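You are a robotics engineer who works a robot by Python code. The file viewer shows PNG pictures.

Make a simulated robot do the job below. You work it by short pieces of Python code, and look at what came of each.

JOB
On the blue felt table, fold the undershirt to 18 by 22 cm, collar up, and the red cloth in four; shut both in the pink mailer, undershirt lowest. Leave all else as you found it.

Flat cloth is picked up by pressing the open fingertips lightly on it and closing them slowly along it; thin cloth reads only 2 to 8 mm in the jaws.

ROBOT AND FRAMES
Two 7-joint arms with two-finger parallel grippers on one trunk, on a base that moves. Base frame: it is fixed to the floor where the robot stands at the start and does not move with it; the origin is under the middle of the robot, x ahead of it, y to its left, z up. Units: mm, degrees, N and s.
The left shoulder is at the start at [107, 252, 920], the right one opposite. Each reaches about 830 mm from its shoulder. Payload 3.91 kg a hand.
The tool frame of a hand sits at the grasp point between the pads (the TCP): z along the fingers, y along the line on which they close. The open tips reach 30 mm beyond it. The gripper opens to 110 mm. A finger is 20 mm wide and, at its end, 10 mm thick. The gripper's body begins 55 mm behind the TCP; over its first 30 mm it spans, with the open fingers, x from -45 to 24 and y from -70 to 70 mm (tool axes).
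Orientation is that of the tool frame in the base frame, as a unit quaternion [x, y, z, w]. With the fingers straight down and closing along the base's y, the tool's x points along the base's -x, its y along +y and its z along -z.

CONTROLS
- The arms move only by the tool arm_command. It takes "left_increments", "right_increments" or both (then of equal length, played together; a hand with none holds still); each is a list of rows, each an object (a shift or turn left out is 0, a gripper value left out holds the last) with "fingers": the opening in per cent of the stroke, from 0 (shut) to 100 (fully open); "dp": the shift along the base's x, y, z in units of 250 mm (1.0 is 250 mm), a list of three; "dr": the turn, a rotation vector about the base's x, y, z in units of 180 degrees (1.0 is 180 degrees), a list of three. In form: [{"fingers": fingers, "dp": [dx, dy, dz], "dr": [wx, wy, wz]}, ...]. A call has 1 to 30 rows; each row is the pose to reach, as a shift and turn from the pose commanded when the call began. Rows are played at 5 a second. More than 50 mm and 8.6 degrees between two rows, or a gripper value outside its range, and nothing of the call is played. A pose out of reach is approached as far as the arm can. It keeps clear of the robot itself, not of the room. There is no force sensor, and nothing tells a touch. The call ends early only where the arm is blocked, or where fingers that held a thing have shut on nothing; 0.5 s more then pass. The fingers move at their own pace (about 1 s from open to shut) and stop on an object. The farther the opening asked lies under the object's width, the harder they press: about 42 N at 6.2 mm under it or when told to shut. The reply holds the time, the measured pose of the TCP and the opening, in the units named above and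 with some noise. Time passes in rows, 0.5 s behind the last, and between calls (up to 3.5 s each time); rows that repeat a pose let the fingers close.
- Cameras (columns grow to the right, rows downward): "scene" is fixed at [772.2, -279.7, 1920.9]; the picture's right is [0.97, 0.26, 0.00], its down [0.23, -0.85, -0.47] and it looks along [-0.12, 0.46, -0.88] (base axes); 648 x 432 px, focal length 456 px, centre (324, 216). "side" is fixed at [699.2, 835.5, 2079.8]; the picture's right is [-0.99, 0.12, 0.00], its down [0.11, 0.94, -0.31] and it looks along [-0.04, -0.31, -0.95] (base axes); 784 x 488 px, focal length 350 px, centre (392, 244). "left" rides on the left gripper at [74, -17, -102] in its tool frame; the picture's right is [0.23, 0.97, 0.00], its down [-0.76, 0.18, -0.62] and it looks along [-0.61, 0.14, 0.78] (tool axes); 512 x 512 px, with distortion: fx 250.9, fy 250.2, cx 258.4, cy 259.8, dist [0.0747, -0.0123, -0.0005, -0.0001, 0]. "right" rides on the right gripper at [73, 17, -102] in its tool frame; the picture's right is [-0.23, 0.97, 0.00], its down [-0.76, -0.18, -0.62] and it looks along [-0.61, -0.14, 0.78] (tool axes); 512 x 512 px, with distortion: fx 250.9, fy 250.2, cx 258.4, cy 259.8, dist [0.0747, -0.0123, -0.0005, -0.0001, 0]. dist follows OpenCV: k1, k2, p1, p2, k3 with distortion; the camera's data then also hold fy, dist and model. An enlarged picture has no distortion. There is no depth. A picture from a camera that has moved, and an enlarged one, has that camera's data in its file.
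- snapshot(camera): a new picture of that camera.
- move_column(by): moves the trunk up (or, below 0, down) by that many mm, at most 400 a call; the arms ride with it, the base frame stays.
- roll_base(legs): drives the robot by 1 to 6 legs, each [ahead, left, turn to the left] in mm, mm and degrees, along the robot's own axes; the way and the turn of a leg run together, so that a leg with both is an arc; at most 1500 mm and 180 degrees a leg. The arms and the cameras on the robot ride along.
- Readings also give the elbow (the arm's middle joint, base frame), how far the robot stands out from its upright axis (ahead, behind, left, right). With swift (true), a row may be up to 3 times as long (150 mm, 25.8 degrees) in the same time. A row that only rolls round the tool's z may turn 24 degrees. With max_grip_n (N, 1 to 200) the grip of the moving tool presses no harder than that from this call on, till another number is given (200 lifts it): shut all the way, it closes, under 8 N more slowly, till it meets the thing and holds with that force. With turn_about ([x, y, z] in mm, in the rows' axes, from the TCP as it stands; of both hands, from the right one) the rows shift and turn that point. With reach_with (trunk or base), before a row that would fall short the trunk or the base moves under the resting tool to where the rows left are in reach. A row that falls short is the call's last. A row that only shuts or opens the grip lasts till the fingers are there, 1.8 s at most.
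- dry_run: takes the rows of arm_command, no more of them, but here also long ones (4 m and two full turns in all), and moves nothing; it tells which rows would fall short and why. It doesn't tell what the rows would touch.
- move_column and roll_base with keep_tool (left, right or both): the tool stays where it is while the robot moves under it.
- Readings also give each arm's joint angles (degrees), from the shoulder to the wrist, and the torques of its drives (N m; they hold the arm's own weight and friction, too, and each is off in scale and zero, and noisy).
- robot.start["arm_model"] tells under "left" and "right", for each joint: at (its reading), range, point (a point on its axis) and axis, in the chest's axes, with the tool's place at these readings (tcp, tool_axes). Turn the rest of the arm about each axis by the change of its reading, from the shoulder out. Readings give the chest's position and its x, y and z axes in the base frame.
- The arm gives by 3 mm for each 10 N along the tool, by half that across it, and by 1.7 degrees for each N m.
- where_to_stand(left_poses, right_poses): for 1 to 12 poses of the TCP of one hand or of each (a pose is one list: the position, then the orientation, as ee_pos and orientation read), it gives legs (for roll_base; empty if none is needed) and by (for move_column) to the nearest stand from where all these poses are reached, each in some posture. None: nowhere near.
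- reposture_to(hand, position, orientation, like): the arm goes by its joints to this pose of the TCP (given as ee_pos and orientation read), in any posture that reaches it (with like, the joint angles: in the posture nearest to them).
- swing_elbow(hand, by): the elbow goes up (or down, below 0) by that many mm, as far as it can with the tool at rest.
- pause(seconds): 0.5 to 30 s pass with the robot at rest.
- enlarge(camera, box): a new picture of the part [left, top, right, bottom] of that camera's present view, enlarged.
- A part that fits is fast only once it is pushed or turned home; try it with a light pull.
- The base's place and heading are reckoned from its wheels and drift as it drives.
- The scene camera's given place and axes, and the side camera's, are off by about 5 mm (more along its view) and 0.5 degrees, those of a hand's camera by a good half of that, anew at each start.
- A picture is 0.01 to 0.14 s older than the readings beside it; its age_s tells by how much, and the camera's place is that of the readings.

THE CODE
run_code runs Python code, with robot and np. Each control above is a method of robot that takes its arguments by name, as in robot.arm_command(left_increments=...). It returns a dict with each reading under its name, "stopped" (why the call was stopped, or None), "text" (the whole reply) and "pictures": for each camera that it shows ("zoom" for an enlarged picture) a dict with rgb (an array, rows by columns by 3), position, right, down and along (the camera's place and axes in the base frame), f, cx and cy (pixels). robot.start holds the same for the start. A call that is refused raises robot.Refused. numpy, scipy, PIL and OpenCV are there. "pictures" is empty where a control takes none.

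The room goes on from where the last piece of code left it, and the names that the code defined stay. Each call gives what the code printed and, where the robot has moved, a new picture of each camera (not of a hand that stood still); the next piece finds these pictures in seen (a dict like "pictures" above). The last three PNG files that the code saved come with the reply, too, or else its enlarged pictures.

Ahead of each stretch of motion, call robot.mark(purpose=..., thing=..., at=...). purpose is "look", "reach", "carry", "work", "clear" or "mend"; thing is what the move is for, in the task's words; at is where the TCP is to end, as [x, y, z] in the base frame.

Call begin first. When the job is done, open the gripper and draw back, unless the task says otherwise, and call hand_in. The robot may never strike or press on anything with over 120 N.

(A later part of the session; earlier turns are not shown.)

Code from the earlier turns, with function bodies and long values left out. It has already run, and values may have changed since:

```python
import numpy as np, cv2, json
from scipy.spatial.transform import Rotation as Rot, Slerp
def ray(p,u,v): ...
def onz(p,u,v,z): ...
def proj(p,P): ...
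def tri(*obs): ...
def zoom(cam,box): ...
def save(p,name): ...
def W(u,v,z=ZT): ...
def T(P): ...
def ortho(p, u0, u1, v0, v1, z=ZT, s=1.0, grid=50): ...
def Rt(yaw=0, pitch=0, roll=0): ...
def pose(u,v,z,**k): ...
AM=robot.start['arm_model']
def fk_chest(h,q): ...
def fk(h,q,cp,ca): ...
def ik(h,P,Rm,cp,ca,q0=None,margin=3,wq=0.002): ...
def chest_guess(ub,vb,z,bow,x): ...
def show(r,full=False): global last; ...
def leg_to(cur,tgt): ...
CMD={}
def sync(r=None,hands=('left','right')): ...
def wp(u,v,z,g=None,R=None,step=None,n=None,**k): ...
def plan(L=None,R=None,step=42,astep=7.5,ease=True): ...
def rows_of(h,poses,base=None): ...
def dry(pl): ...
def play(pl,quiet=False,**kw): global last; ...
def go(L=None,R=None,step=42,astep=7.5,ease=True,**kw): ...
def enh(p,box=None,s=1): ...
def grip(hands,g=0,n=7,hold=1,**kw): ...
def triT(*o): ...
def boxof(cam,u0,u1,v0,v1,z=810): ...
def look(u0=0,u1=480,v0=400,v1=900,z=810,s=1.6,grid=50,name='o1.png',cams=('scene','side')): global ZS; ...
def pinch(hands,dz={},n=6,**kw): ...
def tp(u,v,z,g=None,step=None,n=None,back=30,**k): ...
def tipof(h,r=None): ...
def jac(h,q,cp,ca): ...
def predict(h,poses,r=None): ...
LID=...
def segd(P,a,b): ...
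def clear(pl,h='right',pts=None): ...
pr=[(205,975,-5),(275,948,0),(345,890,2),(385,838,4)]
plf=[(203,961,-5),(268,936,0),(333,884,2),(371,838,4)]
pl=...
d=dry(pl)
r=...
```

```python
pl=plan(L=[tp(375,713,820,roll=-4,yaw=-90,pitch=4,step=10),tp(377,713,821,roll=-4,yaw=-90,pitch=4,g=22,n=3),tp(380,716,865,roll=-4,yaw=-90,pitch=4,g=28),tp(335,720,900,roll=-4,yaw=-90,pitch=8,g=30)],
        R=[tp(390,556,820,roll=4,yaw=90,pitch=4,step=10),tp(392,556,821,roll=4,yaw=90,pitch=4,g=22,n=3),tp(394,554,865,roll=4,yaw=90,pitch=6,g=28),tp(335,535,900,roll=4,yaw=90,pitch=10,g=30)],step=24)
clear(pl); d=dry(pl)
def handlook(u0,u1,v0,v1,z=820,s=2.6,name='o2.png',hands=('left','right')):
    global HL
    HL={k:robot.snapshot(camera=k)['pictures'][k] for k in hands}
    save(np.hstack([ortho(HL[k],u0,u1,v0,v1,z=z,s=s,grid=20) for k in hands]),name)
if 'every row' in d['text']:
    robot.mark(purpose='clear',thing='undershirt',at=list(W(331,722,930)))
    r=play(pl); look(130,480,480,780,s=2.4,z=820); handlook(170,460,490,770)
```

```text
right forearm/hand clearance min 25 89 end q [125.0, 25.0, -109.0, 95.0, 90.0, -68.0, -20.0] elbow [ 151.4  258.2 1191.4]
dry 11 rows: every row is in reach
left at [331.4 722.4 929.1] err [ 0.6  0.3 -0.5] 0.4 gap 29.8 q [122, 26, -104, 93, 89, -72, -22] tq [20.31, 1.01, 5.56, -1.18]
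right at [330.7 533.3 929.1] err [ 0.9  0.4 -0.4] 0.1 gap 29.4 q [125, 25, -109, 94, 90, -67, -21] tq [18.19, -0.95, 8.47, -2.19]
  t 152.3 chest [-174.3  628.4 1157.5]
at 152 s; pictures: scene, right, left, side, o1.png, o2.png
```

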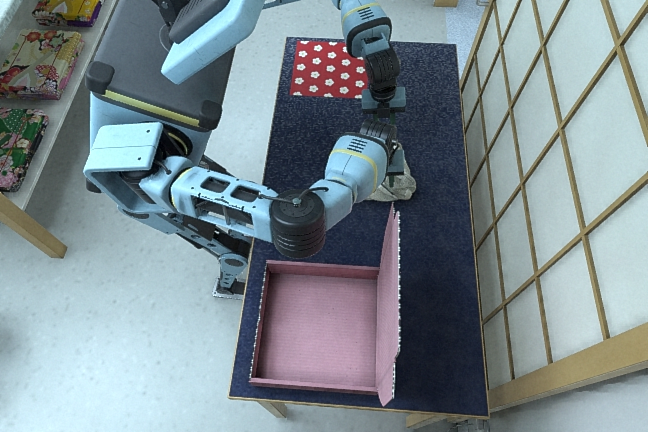

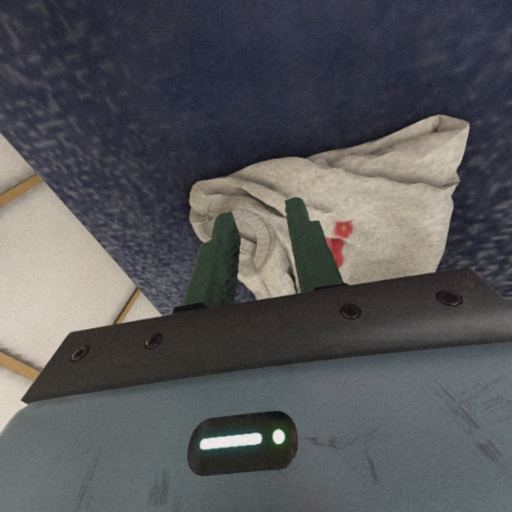

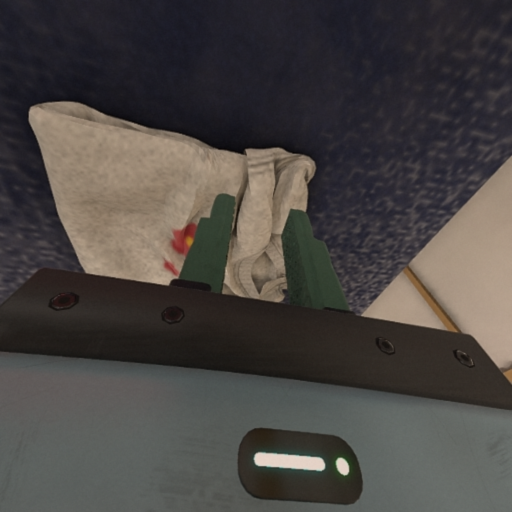

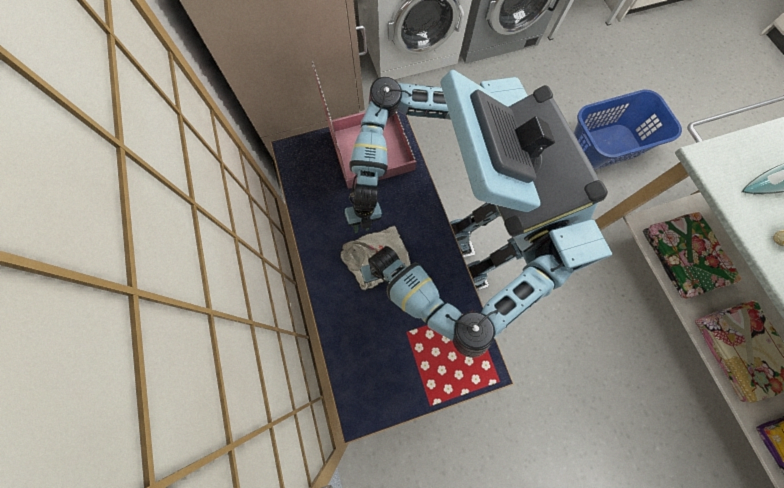

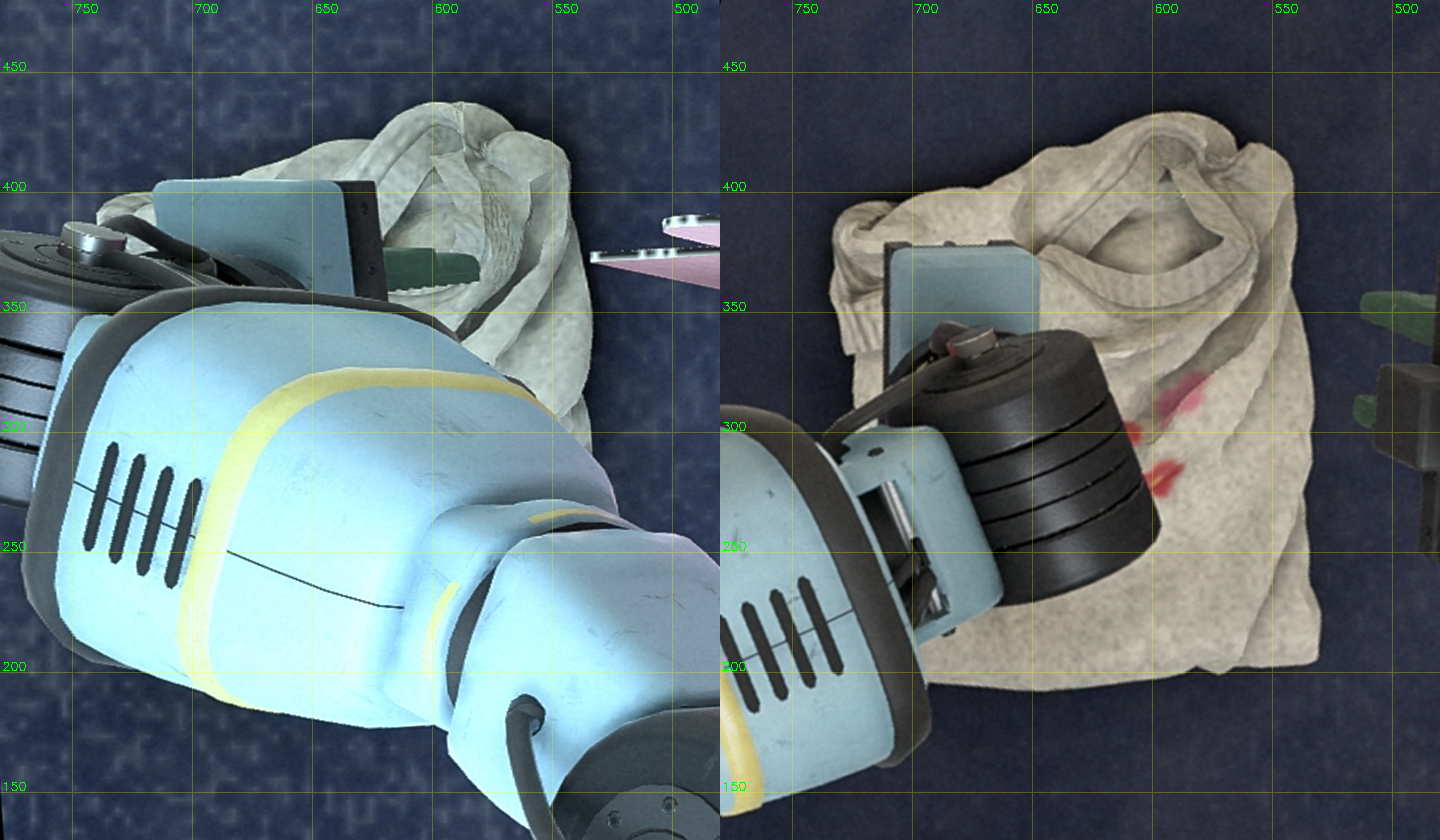

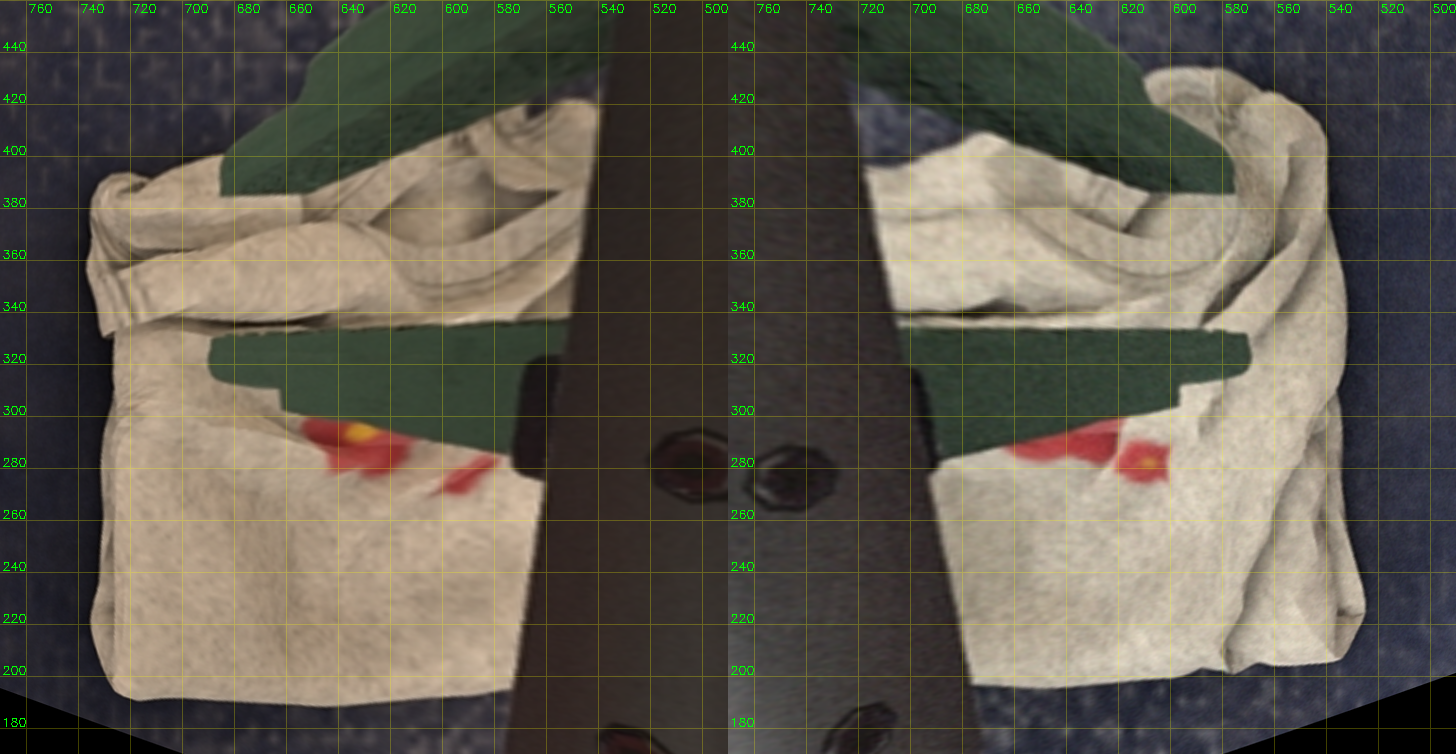

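```python
m1=zoom('left',[190,120,350,310]); m2=zoom('right',[170,140,330,310]); m3=zoom('side',boxof('side',300,450,520,750,820))
save(np.hstack([m1['rgb'],m2['rgb']]),'c1.png'); save(m3,'c2.png')
```

```text
at 152 s; pictures: c1.png, c2.png
```

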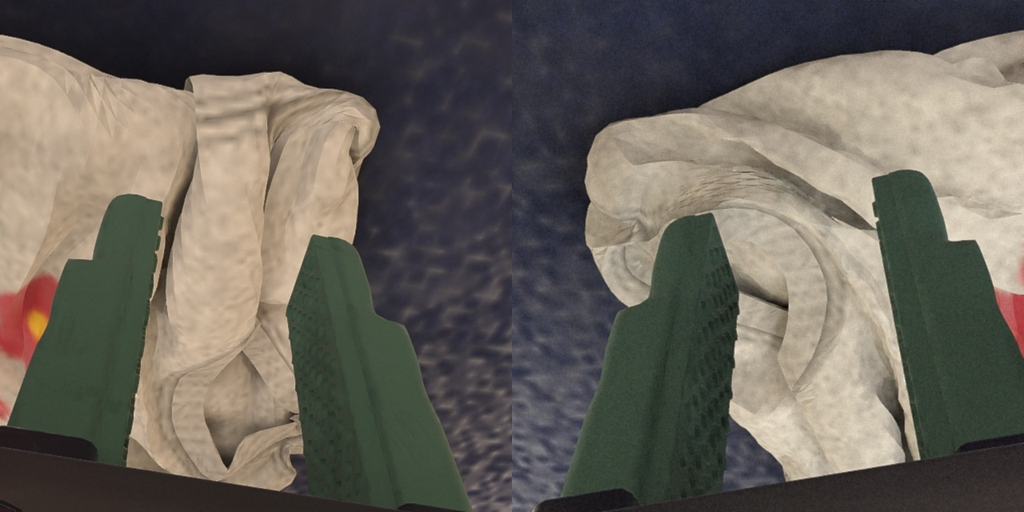

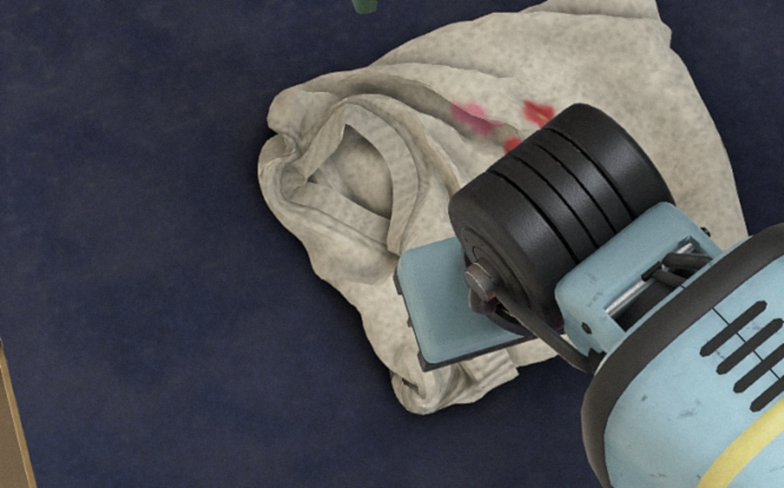

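```python
print('neck L',triT((m1,245,350),(m2,283,388),(m3,388,250)))
print('flap corner',triT((m1,188,78),(m3,517,376)))
print('seam end',triT((m1,268,108),(m3,470,367)))
print('far corner',triT((m1,376,118),(m3,415,414)))
print('neck R',triT((m1,228,468),(m3,345,124)))
print('R corner',triT((m2,83,140),(m3,272,100)))
print('R junction',triT((m2,128,232),(m3,297,150)))
print('front band',triT((m2,312,300),(m3,417,195)),triT((m1,173,410),(m3,417,195)))
```

```text
neck L (array([373.2, 644.2, 833.1]), [5.0, 1.0, 5.7])
flap corner (array([332.8, 724.3, 803.7]), [0.3, 0.3])
seam end (array([357. , 717.8, 809.4]), [4.4, 4.4])
far corner (array([388.8, 731.3, 823.8]), [0.6, 0.6])
neck R (array([380.1, 574.7, 835.8]), [0.9, 0.9])
R corner (array([414.6, 544.7, 818.6]), [0.2, 0.2])
R junction (array([409.8, 576.8, 823.3]), [0.7, 0.7])
front band (array([356.6, 617.8, 816.5]), [1.1, 1.1]) (array([349.9, 625.9, 850.6]), [6.2, 6.2])
at 152 s; pictures: none, as the robot has not moved
```

```python
pl=plan(L=[tp(365,702,850,roll=-3,yaw=-90,pitch=2,g=32),tp(365,702,819,roll=-3,yaw=-90,pitch=2,step=12)],
        R=[tp(408,551,855,roll=3,yaw=90,pitch=6,g=42),tp(409,551,805,roll=3,yaw=90,pitch=2,step=14)],step=24)
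clear(pl); d=dry(pl)
if 'every row' in d['text']:
    robot.mark(purpose='mend',thing='undershirt',at=list(W(364,704,849)))
    r=play(pl); print(tipof('left'),tipof('right'),T(r['right_elbow']))
```

```text
right forearm/hand clearance min 24 89 end q [111.0, 9.0, -108.0, 55.0, 98.0, -69.0, -45.0] elbow [ 173.4  351.4 1113.8]
dry 9 rows: every row is in reach
left at [364.1 704.2 847.5] err [ 0.1  0.6 -1.4] 0.3 gap 29.8 q [112, 17, -105, 73, 92, -70, -33] tq [22.58, 1.73, 4.84, -0.73]
right at [409.2 550.1 838.4] err [1.2 0.7 3.5] 0.3 gap 40.7 q [111, 9, -107, 54, 98, -70, -45] tq [17.31, -1.3, 4.61, -1.47]
  t 156.0 chest [-174.9  628.5 1157. ]
[365.1 702.7 817.6] [410.1 551.7 808.5] [ 173.5  352.7 1112.8]
at 156 s; pictures: scene, right, left, side
```

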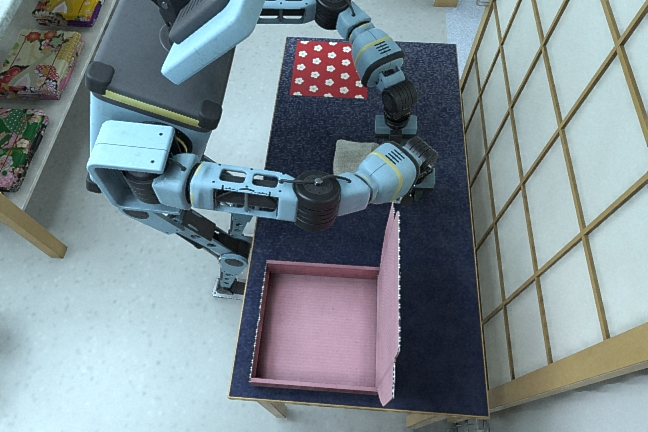

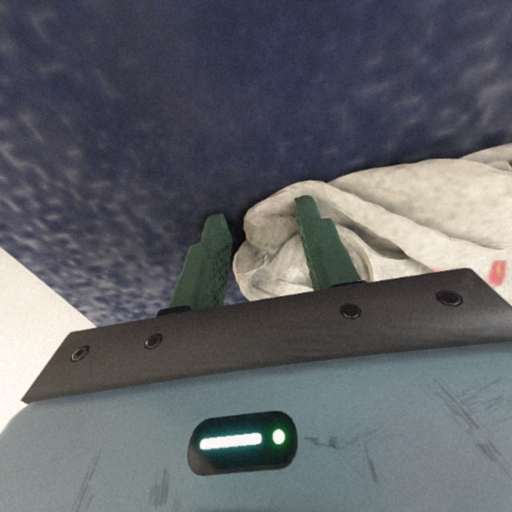

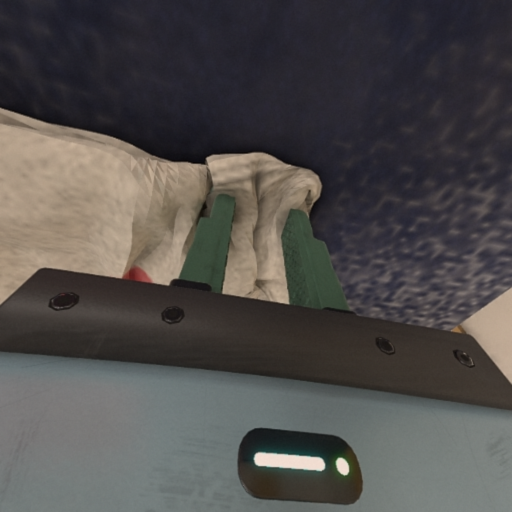

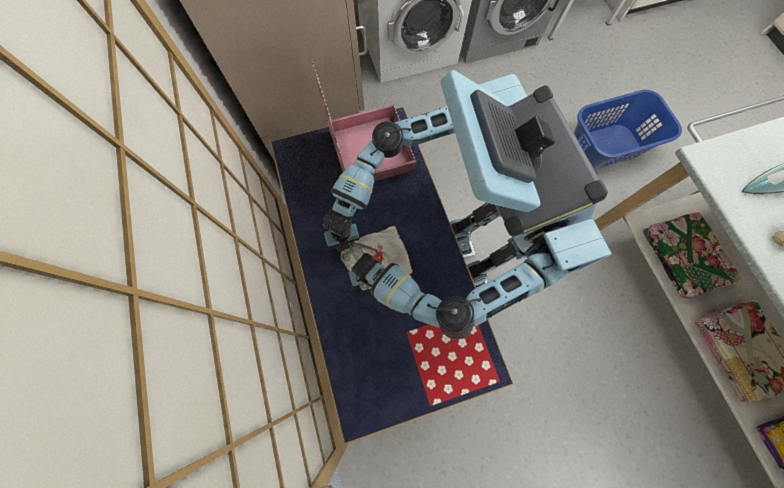

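```python
robot.mark(purpose='mend',thing='undershirt',at=list(W(380,728,960)))
r=pinch(['left','right'],dz={'right':1.0},n=3)
if min(r['left_finger_gap'],r['right_finger_gap'])>1.5:
    pl=plan(L=[tp(380,712,860,roll=-3,yaw=-90,pitch=6),tp(375,728,935,roll=-3,yaw=-90,pitch=14)],R=[tp(400,549,855,roll=3,yaw=90,pitch=8),tp(375,545,935,roll=3,yaw=90,pitch=14)],step=22)
    clear(pl); d=dry(pl)
    if 'every row' in d['text']:
        r=play(pl); look(130,480,480,780,s=2.4,z=860)
```

```text
left at [364.9 704.5 848.1] err [ 0.9  0.9 -0.8] 0.2 gap 1.7 q [112, 17, -105, 73, 91, -70, -33] tq [21.55, 0.84, 4.3, -0.47]
right at [409.6 550.  837.3] err [1.6 0.6 1.4] 0.2 gap 2.3 q [111, 9, -107, 54, 97, -70, -45] tq [19.08, -0.59, 5.11, -1.56]
  t 157.7 chest [-174.6  628.5 1157. ]
right forearm/hand clearance min 25 100 end q [127.0, 21.0, -107.0, 87.0, 90.0, -69.0, -24.0] elbow [ 156.4  279.5 1205.3]
dry 8 rows: every row is in reach
left at [368.1 729.6 963.4] err [ 0.4  0.1 -0.7] 0.1 gap 1.7 q [124, 26, -102, 89, 86, -73, -24] tq [21.34, 1.95, 5.45, -1.39]
right at [368.7 543.5 963.3] err [ 1.   0.  -0.8] 0.2 gap 2.3 q [128, 21, -108, 87, 91, -69, -24] tq [19.07, -0.01, 8.2, -2.94]
  t 160.3 chest [-174.8  628.3 1158.8]
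at 160 s; pictures: scene, right, left, side, o1.png
```

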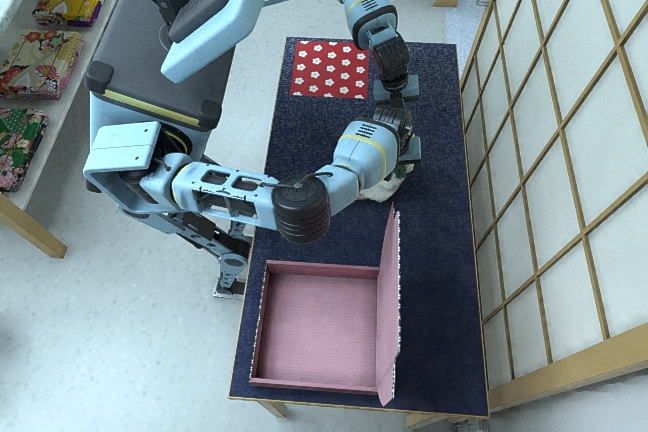

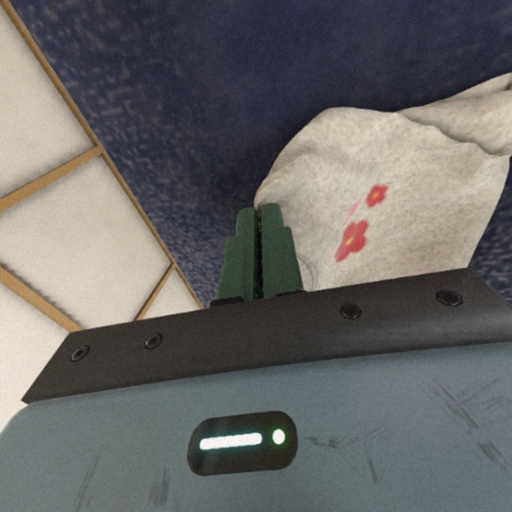

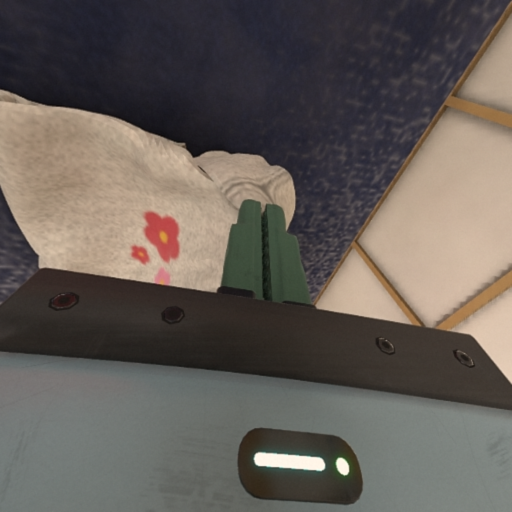

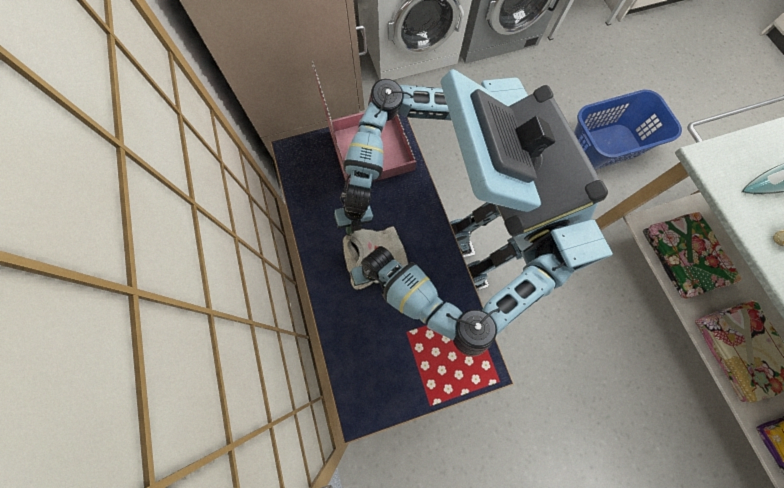

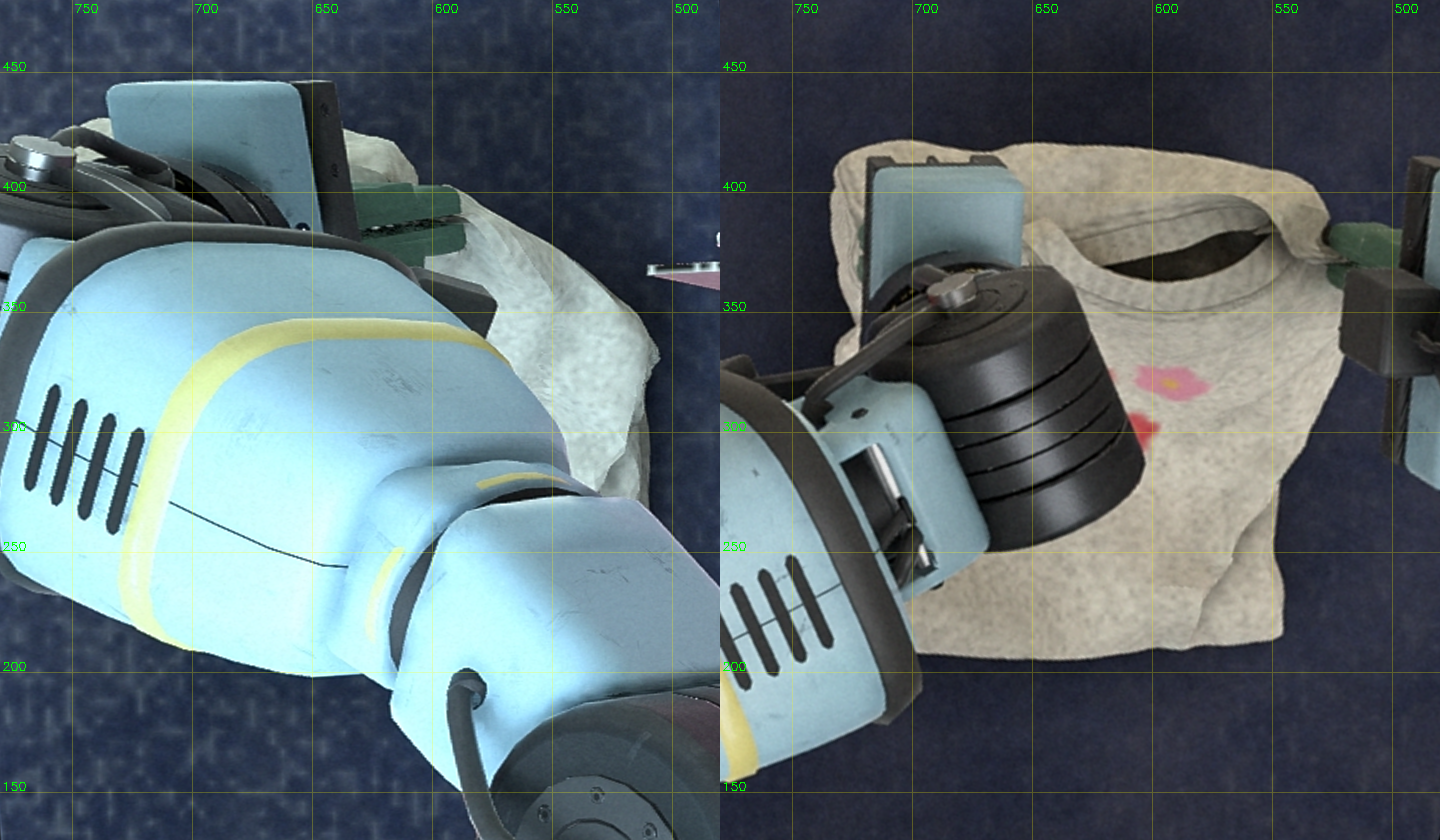

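```python
pl=plan(L=[tp(365,745,1040,roll=-3,yaw=-90,pitch=18),tp(400,778,1183,roll=-3,yaw=-90,pitch=25),tp(440,783,1183,roll=-3,yaw=-90,pitch=28)],
        R=[tp(365,560,1048,roll=3,yaw=90,pitch=18),tp(400,592,1195,roll=3,yaw=90,pitch=25),tp(440,597,1195,roll=3,yaw=90,pitch=28)],step=28)
clear(pl); d=dry(pl)
if 'every row' in d['text']:
    robot.mark(purpose='mend',thing='undershirt',at=list(W(426,783,1210)))
    r=play(pl)
    f3=zoom('side',[300,180,400,320]); f4=zoom('scene',[360,80,470,215])
```

```text
right forearm/hand clearance min 56 103 end q [145.0, 6.0, -98.0, 58.0, 97.0, -82.0, -38.0] elbow [ 133.4  367.5 1312.5]
dry 12 rows: every row is in reach
left at [ 426.2  783.9 1209.4] err [ 0.3 -0.5 -0.1] 0.4 gap 1.7 q [143, 26, -94, 73, 92, -84, -41] tq [20.47, 1.25, 4.23, -2.51]
right at [ 426.7  596.3 1221.3] err [ 0.8  0.7 -0.2] 0.4 gap 2.3 q [145, 6, -97, 58, 96, -82, -38] tq [19.32, 2.15, 5.92, -3.87]
  t 163.2 chest [-175.   628.7 1157. ]
at 163 s; pictures: scene, right, left, side, 189_zoom.png, 190_zoom.png
```

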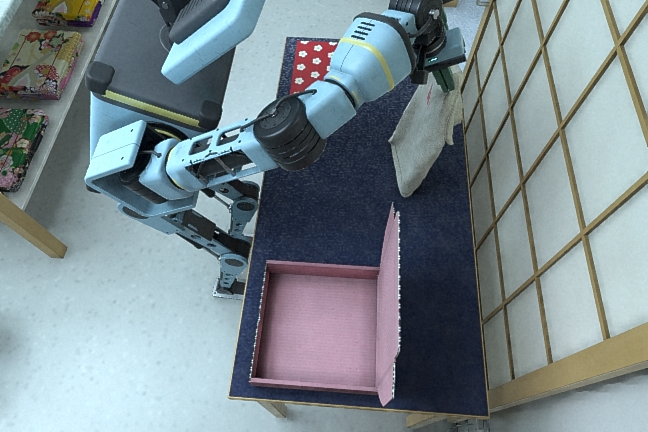

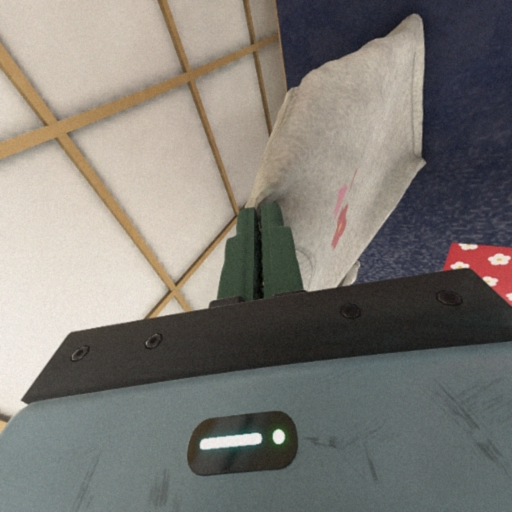

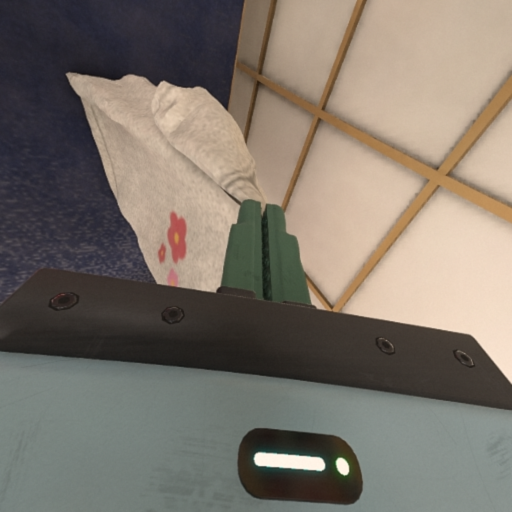

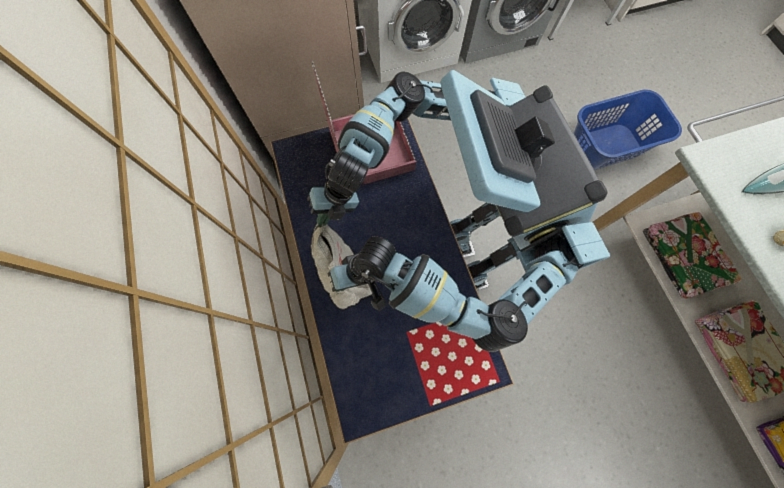

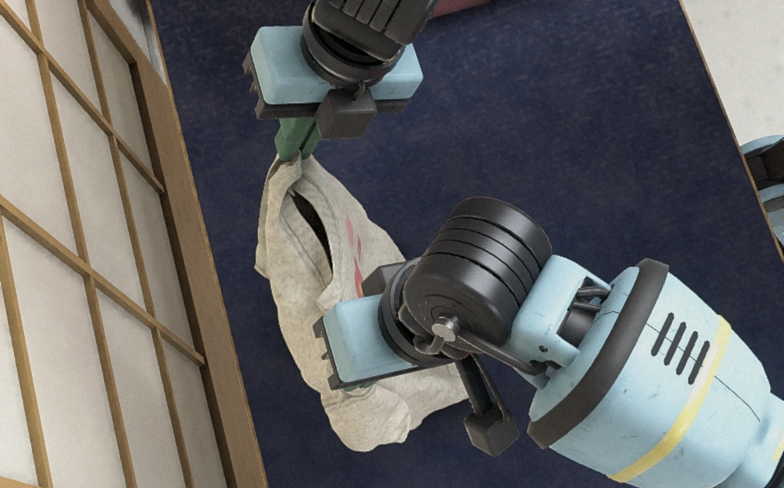

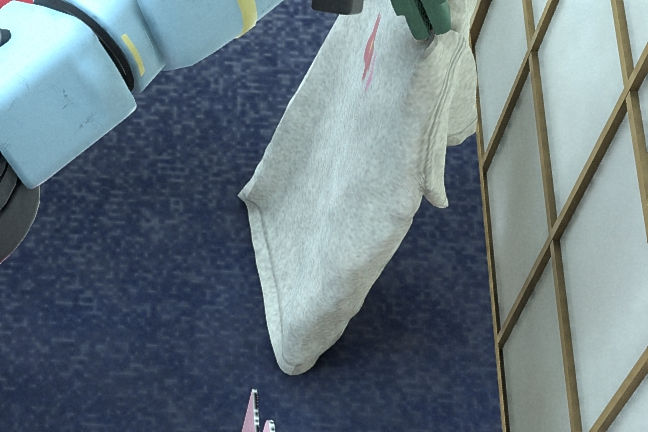

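```python
print(triT((f4,240,195),(seen['left'],68,74),(seen['right'],424,162)))
print(triT((f4,290,372),(seen['right'],417,16)))
print(triT((f4,443,206),(f3,257,270)))
```

```text
(array([359. , 752.8, 805.6]), [3.5, 6.6, 5.6])
(array([403.6, 560.7, 808.9]), [2.2, 2.2])
(array([508.8, 615. , 986.3]), [8.2, 8.2])
at 163 s; pictures: none, as the robot has not moved
```

```python
pl=plan(L=[tp(452,783,1210,roll=-3,yaw=-90,pitch=33,step=12),tp(456,783,1210,roll=-3,yaw=-90,pitch=33,n=3)],R=[tp(452,597,1222,roll=3,yaw=90,pitch=33,step=12),tp(456,597,1222,roll=3,yaw=90,pitch=33,n=3)],step=20)
d=dry(pl)
if 'every row' in d['text']:
    r=play(pl)
    f4=zoom('scene',[360,80,470,215])
```

```text
dry 7 rows: every row is in reach
left at [ 440.4  785.  1234.5] err [ 0.7  0.7 -0.6] 0.3 gap 1.7 q [144, 25, -93, 71, 89, -82, -42] tq [21.19, 0.59, 4.13, -2.31]
right at [ 441.   595.8 1246.4] err [ 1.3  0.1 -0.7] 0.2 gap 2.3 q [147, 5, -98, 54, 95, -80, -39] tq [19.06, 1.62, 5.88, -4.28]
  t 166.5 chest [-174.6  628.7 1157.4]
at 167 s; pictures: scene, right, left, side, 194_zoom.png
```

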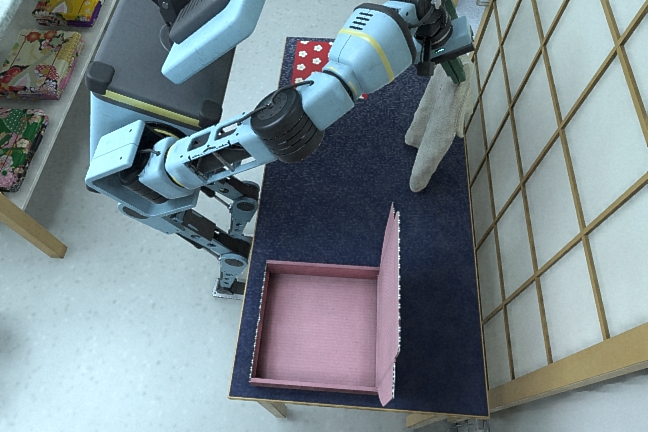

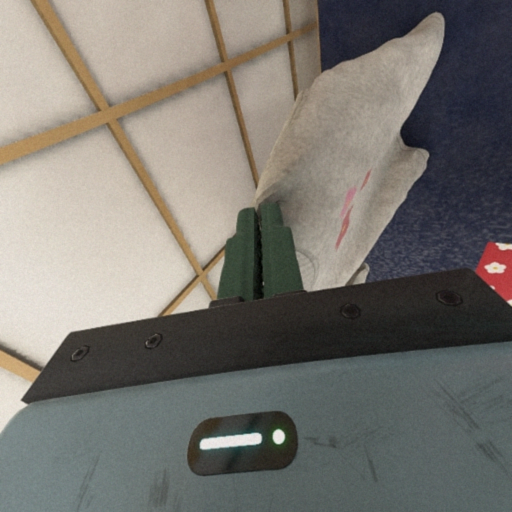

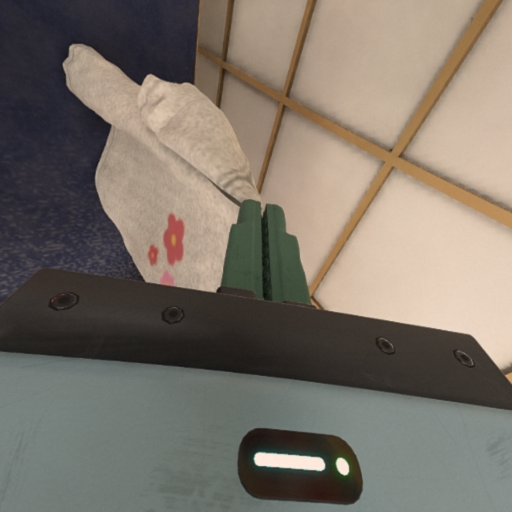

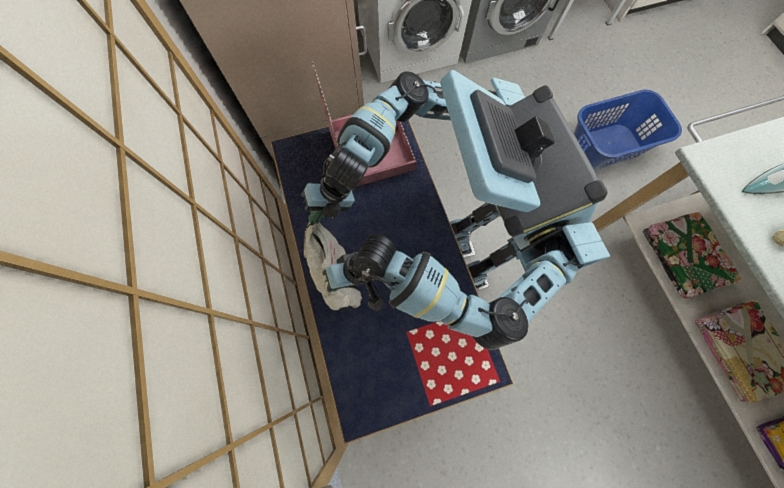

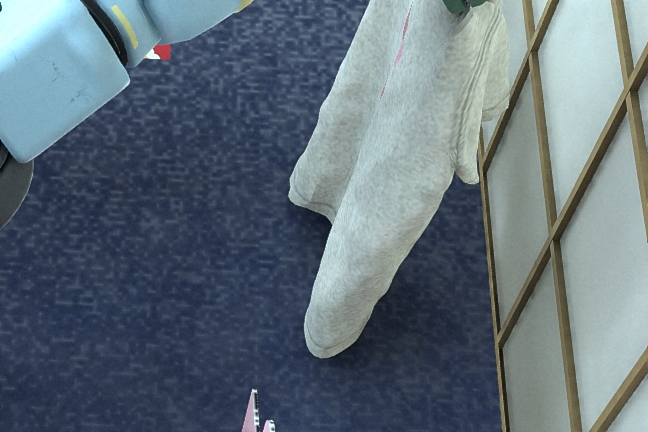

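```python
pr=[(440,1185,31),(275,1005,22),(120,862,4),(50,816,-8)]
plf=[(440,1173,31),(280,995,22),(130,857,4),(62,816,-8)]
pl=plan(L=[tp(u,783,z,roll=-3,yaw=-90,pitch=p) for u,z,p in plf],R=[tp(u,597,z,roll=3,yaw=90,pitch=p) for u,z,p in pr],step=28)
clear(pl); d=dry(pl)
if 'every row' in d['text']:
    robot.mark(purpose='mend',thing='undershirt',at=list(W(66,784,846)))
    r=play(pl); look(0,480,420,920)
```

```text
right forearm/hand clearance min 100 161 end q [118.0, 15.0, -116.0, 127.0, 83.0, -63.0, 21.0] elbow [ 170.1  314.9 1151.9]
dry 22 rows: every row is in reach
left at [ 67.  784.5 845.1] err [ 0.8 -0.1 -0.6] 0.2 gap 1.7 q [114, 43, -115, 138, 77, -70, 5] tq [13.38, 0.97, 3.02, 1.82]
right at [ 55.1 595.7 844.9] err [ 0.9  0.3 -0.8] 0.2 gap 2.3 q [118, 15, -116, 127, 83, -63, 21] tq [13.44, -1.07, 6.76, 0.54]
  t 172.5 chest [-174.6  628.4 1158.2]
at 173 s; pictures: scene, right, left, side, o1.png
```

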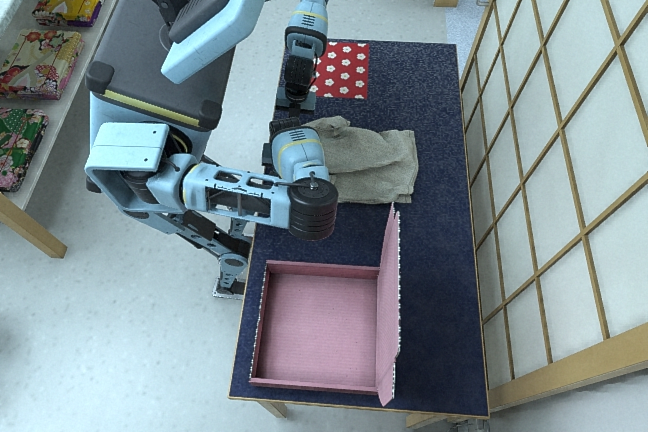

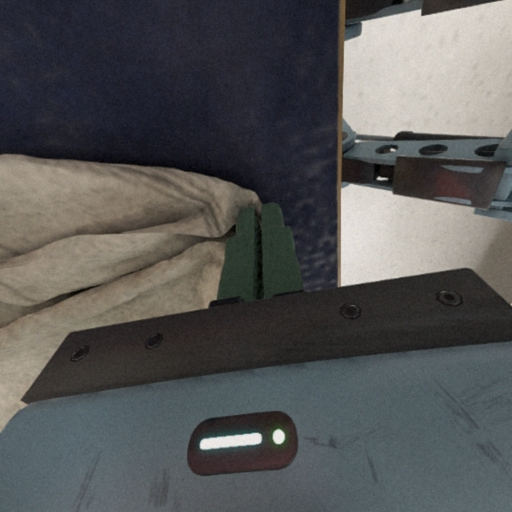

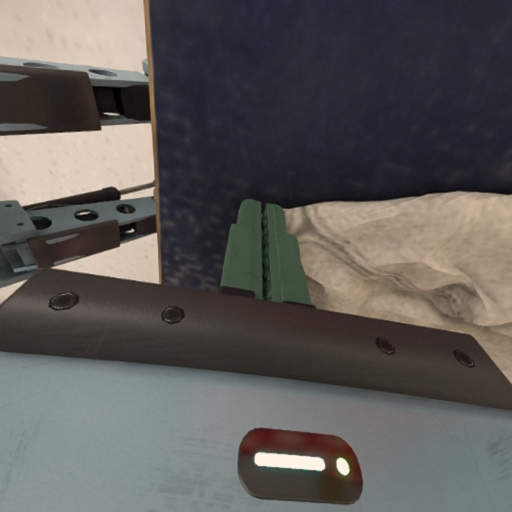

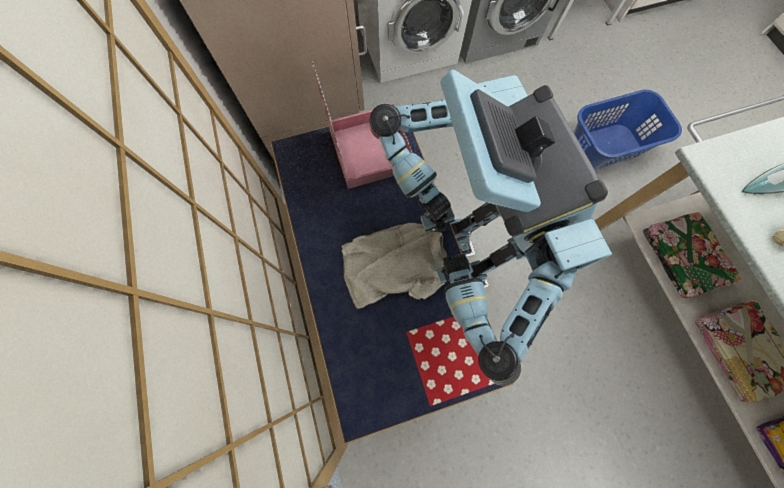

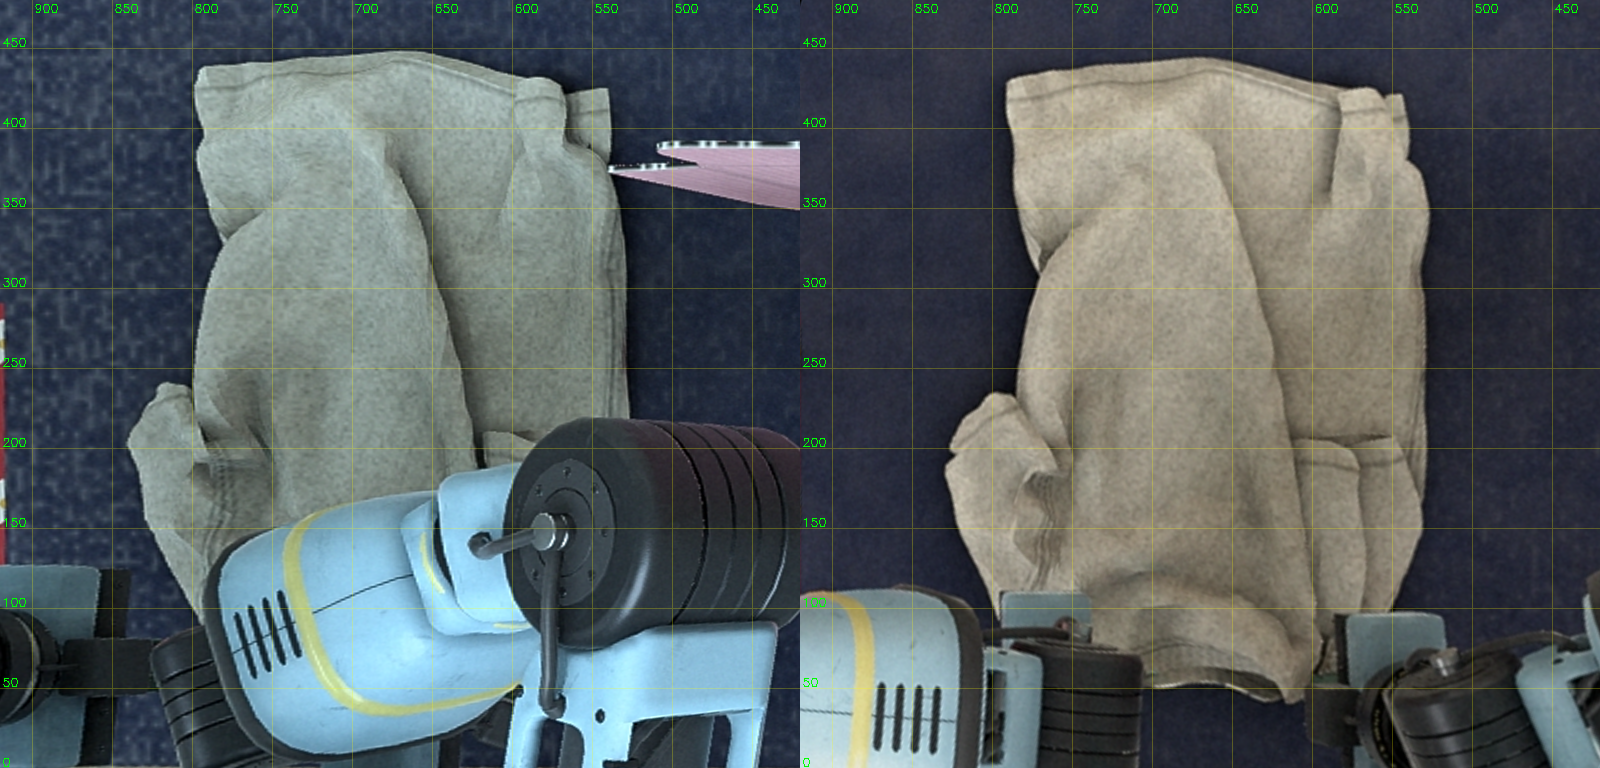

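```python
pl=plan(R=[tp(50,597,818,roll=3,yaw=90,pitch=-8,g=18,n=2.5),tp(52,594,858,roll=3,yaw=85,pitch=-6,g=26),tp(95,575,890,roll=2,yaw=45,pitch=0,g=38)],step=24)
d=dry(pl)
if 'every row' in d['text']:
    robot.mark(purpose='mend',thing='undershirt',at=list(W(95,574,920)))
    r=play(pl); handlook(20,240,500,700,s=3.5,hands=('right',)); look(0,260,480,760,s=3,z=820,cams=('side',))
    save(zoom('right',[130,40,420,300]),'c1.png')
```

```text
dry 11 rows: every row is in reach
right at [ 96.2 574.1 919.6] err [ 1.2  0.1 -0.4] 0.3 gap 37.6 q [129, 21, -110, 131, 89, -69, 63] tq [13.56, -0.17, 6.87, -1.36]
  t 180.4 chest [-173.9  628.4 1156.3]
at 180 s; pictures: scene, right, side, o2.png, o1.png, c1.png
```

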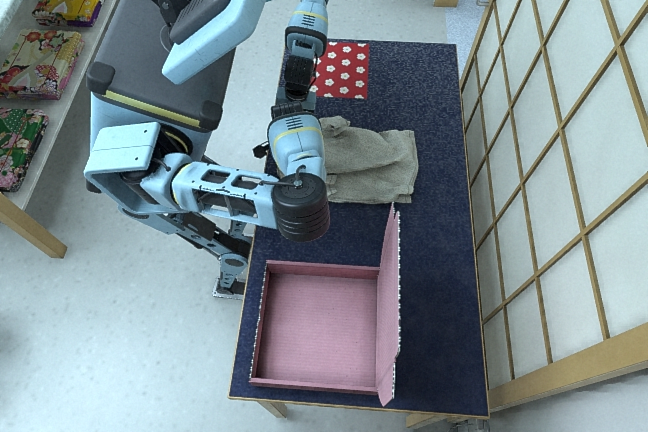

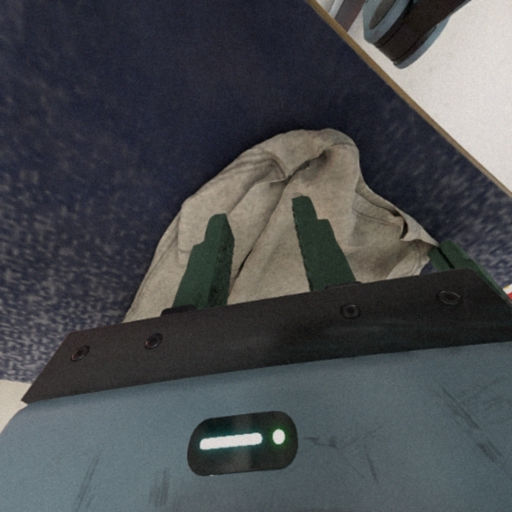

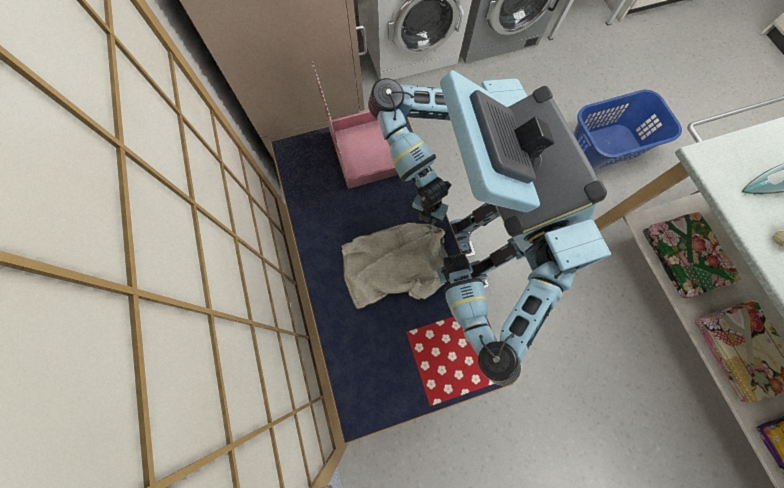

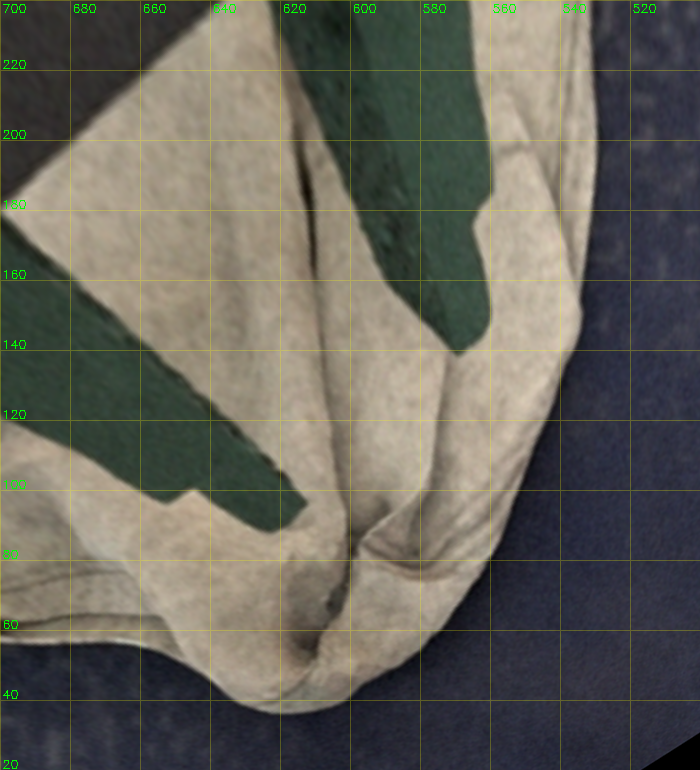

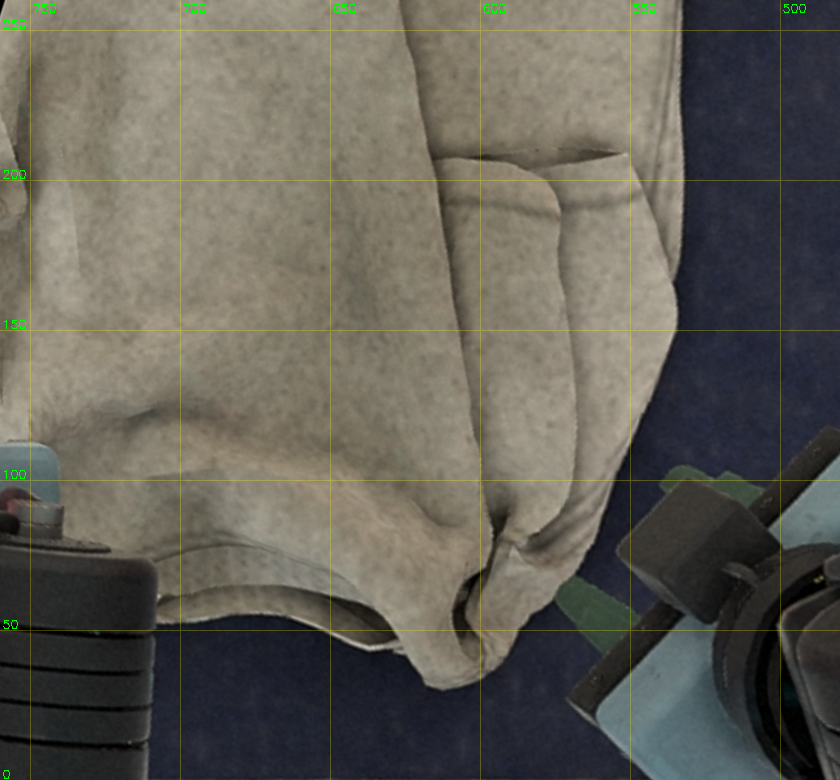

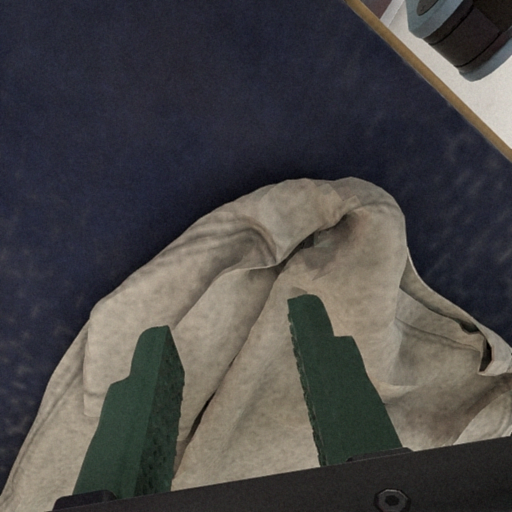

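```python
pl=plan(R=[tp(80,587,848,yaw=70,g=34),tp(80,587,815,yaw=70,step=12)],step=22)
d=dry(pl)
if 'every row' in d['text']:
    r=play(pl)
    r=pinch(['right'],n=3)
```

```text
dry 8 rows: every row is in reach
right at [ 81.  587.7 844.3] err [ 1.   0.7 -0.7] 0.3 gap 34.4 q [121, 13, -118, 127, 78, -66, 45] tq [13.97, -0.67, 6.82, 0.09]
  t 182.2 chest [-174.6  628.6 1157.5]
right at [ 80.9 587.3 844.5] err [ 0.9  0.3 -0.5] 0.3 gap 2.3 q [121, 13, -118, 127, 78, -66, 45] tq [13.91, -0.4, 6.75, 0.2]
  t 188.6 chest [-174.6  628.6 1157.5]
at 189 s; pictures: scene, right, side
```

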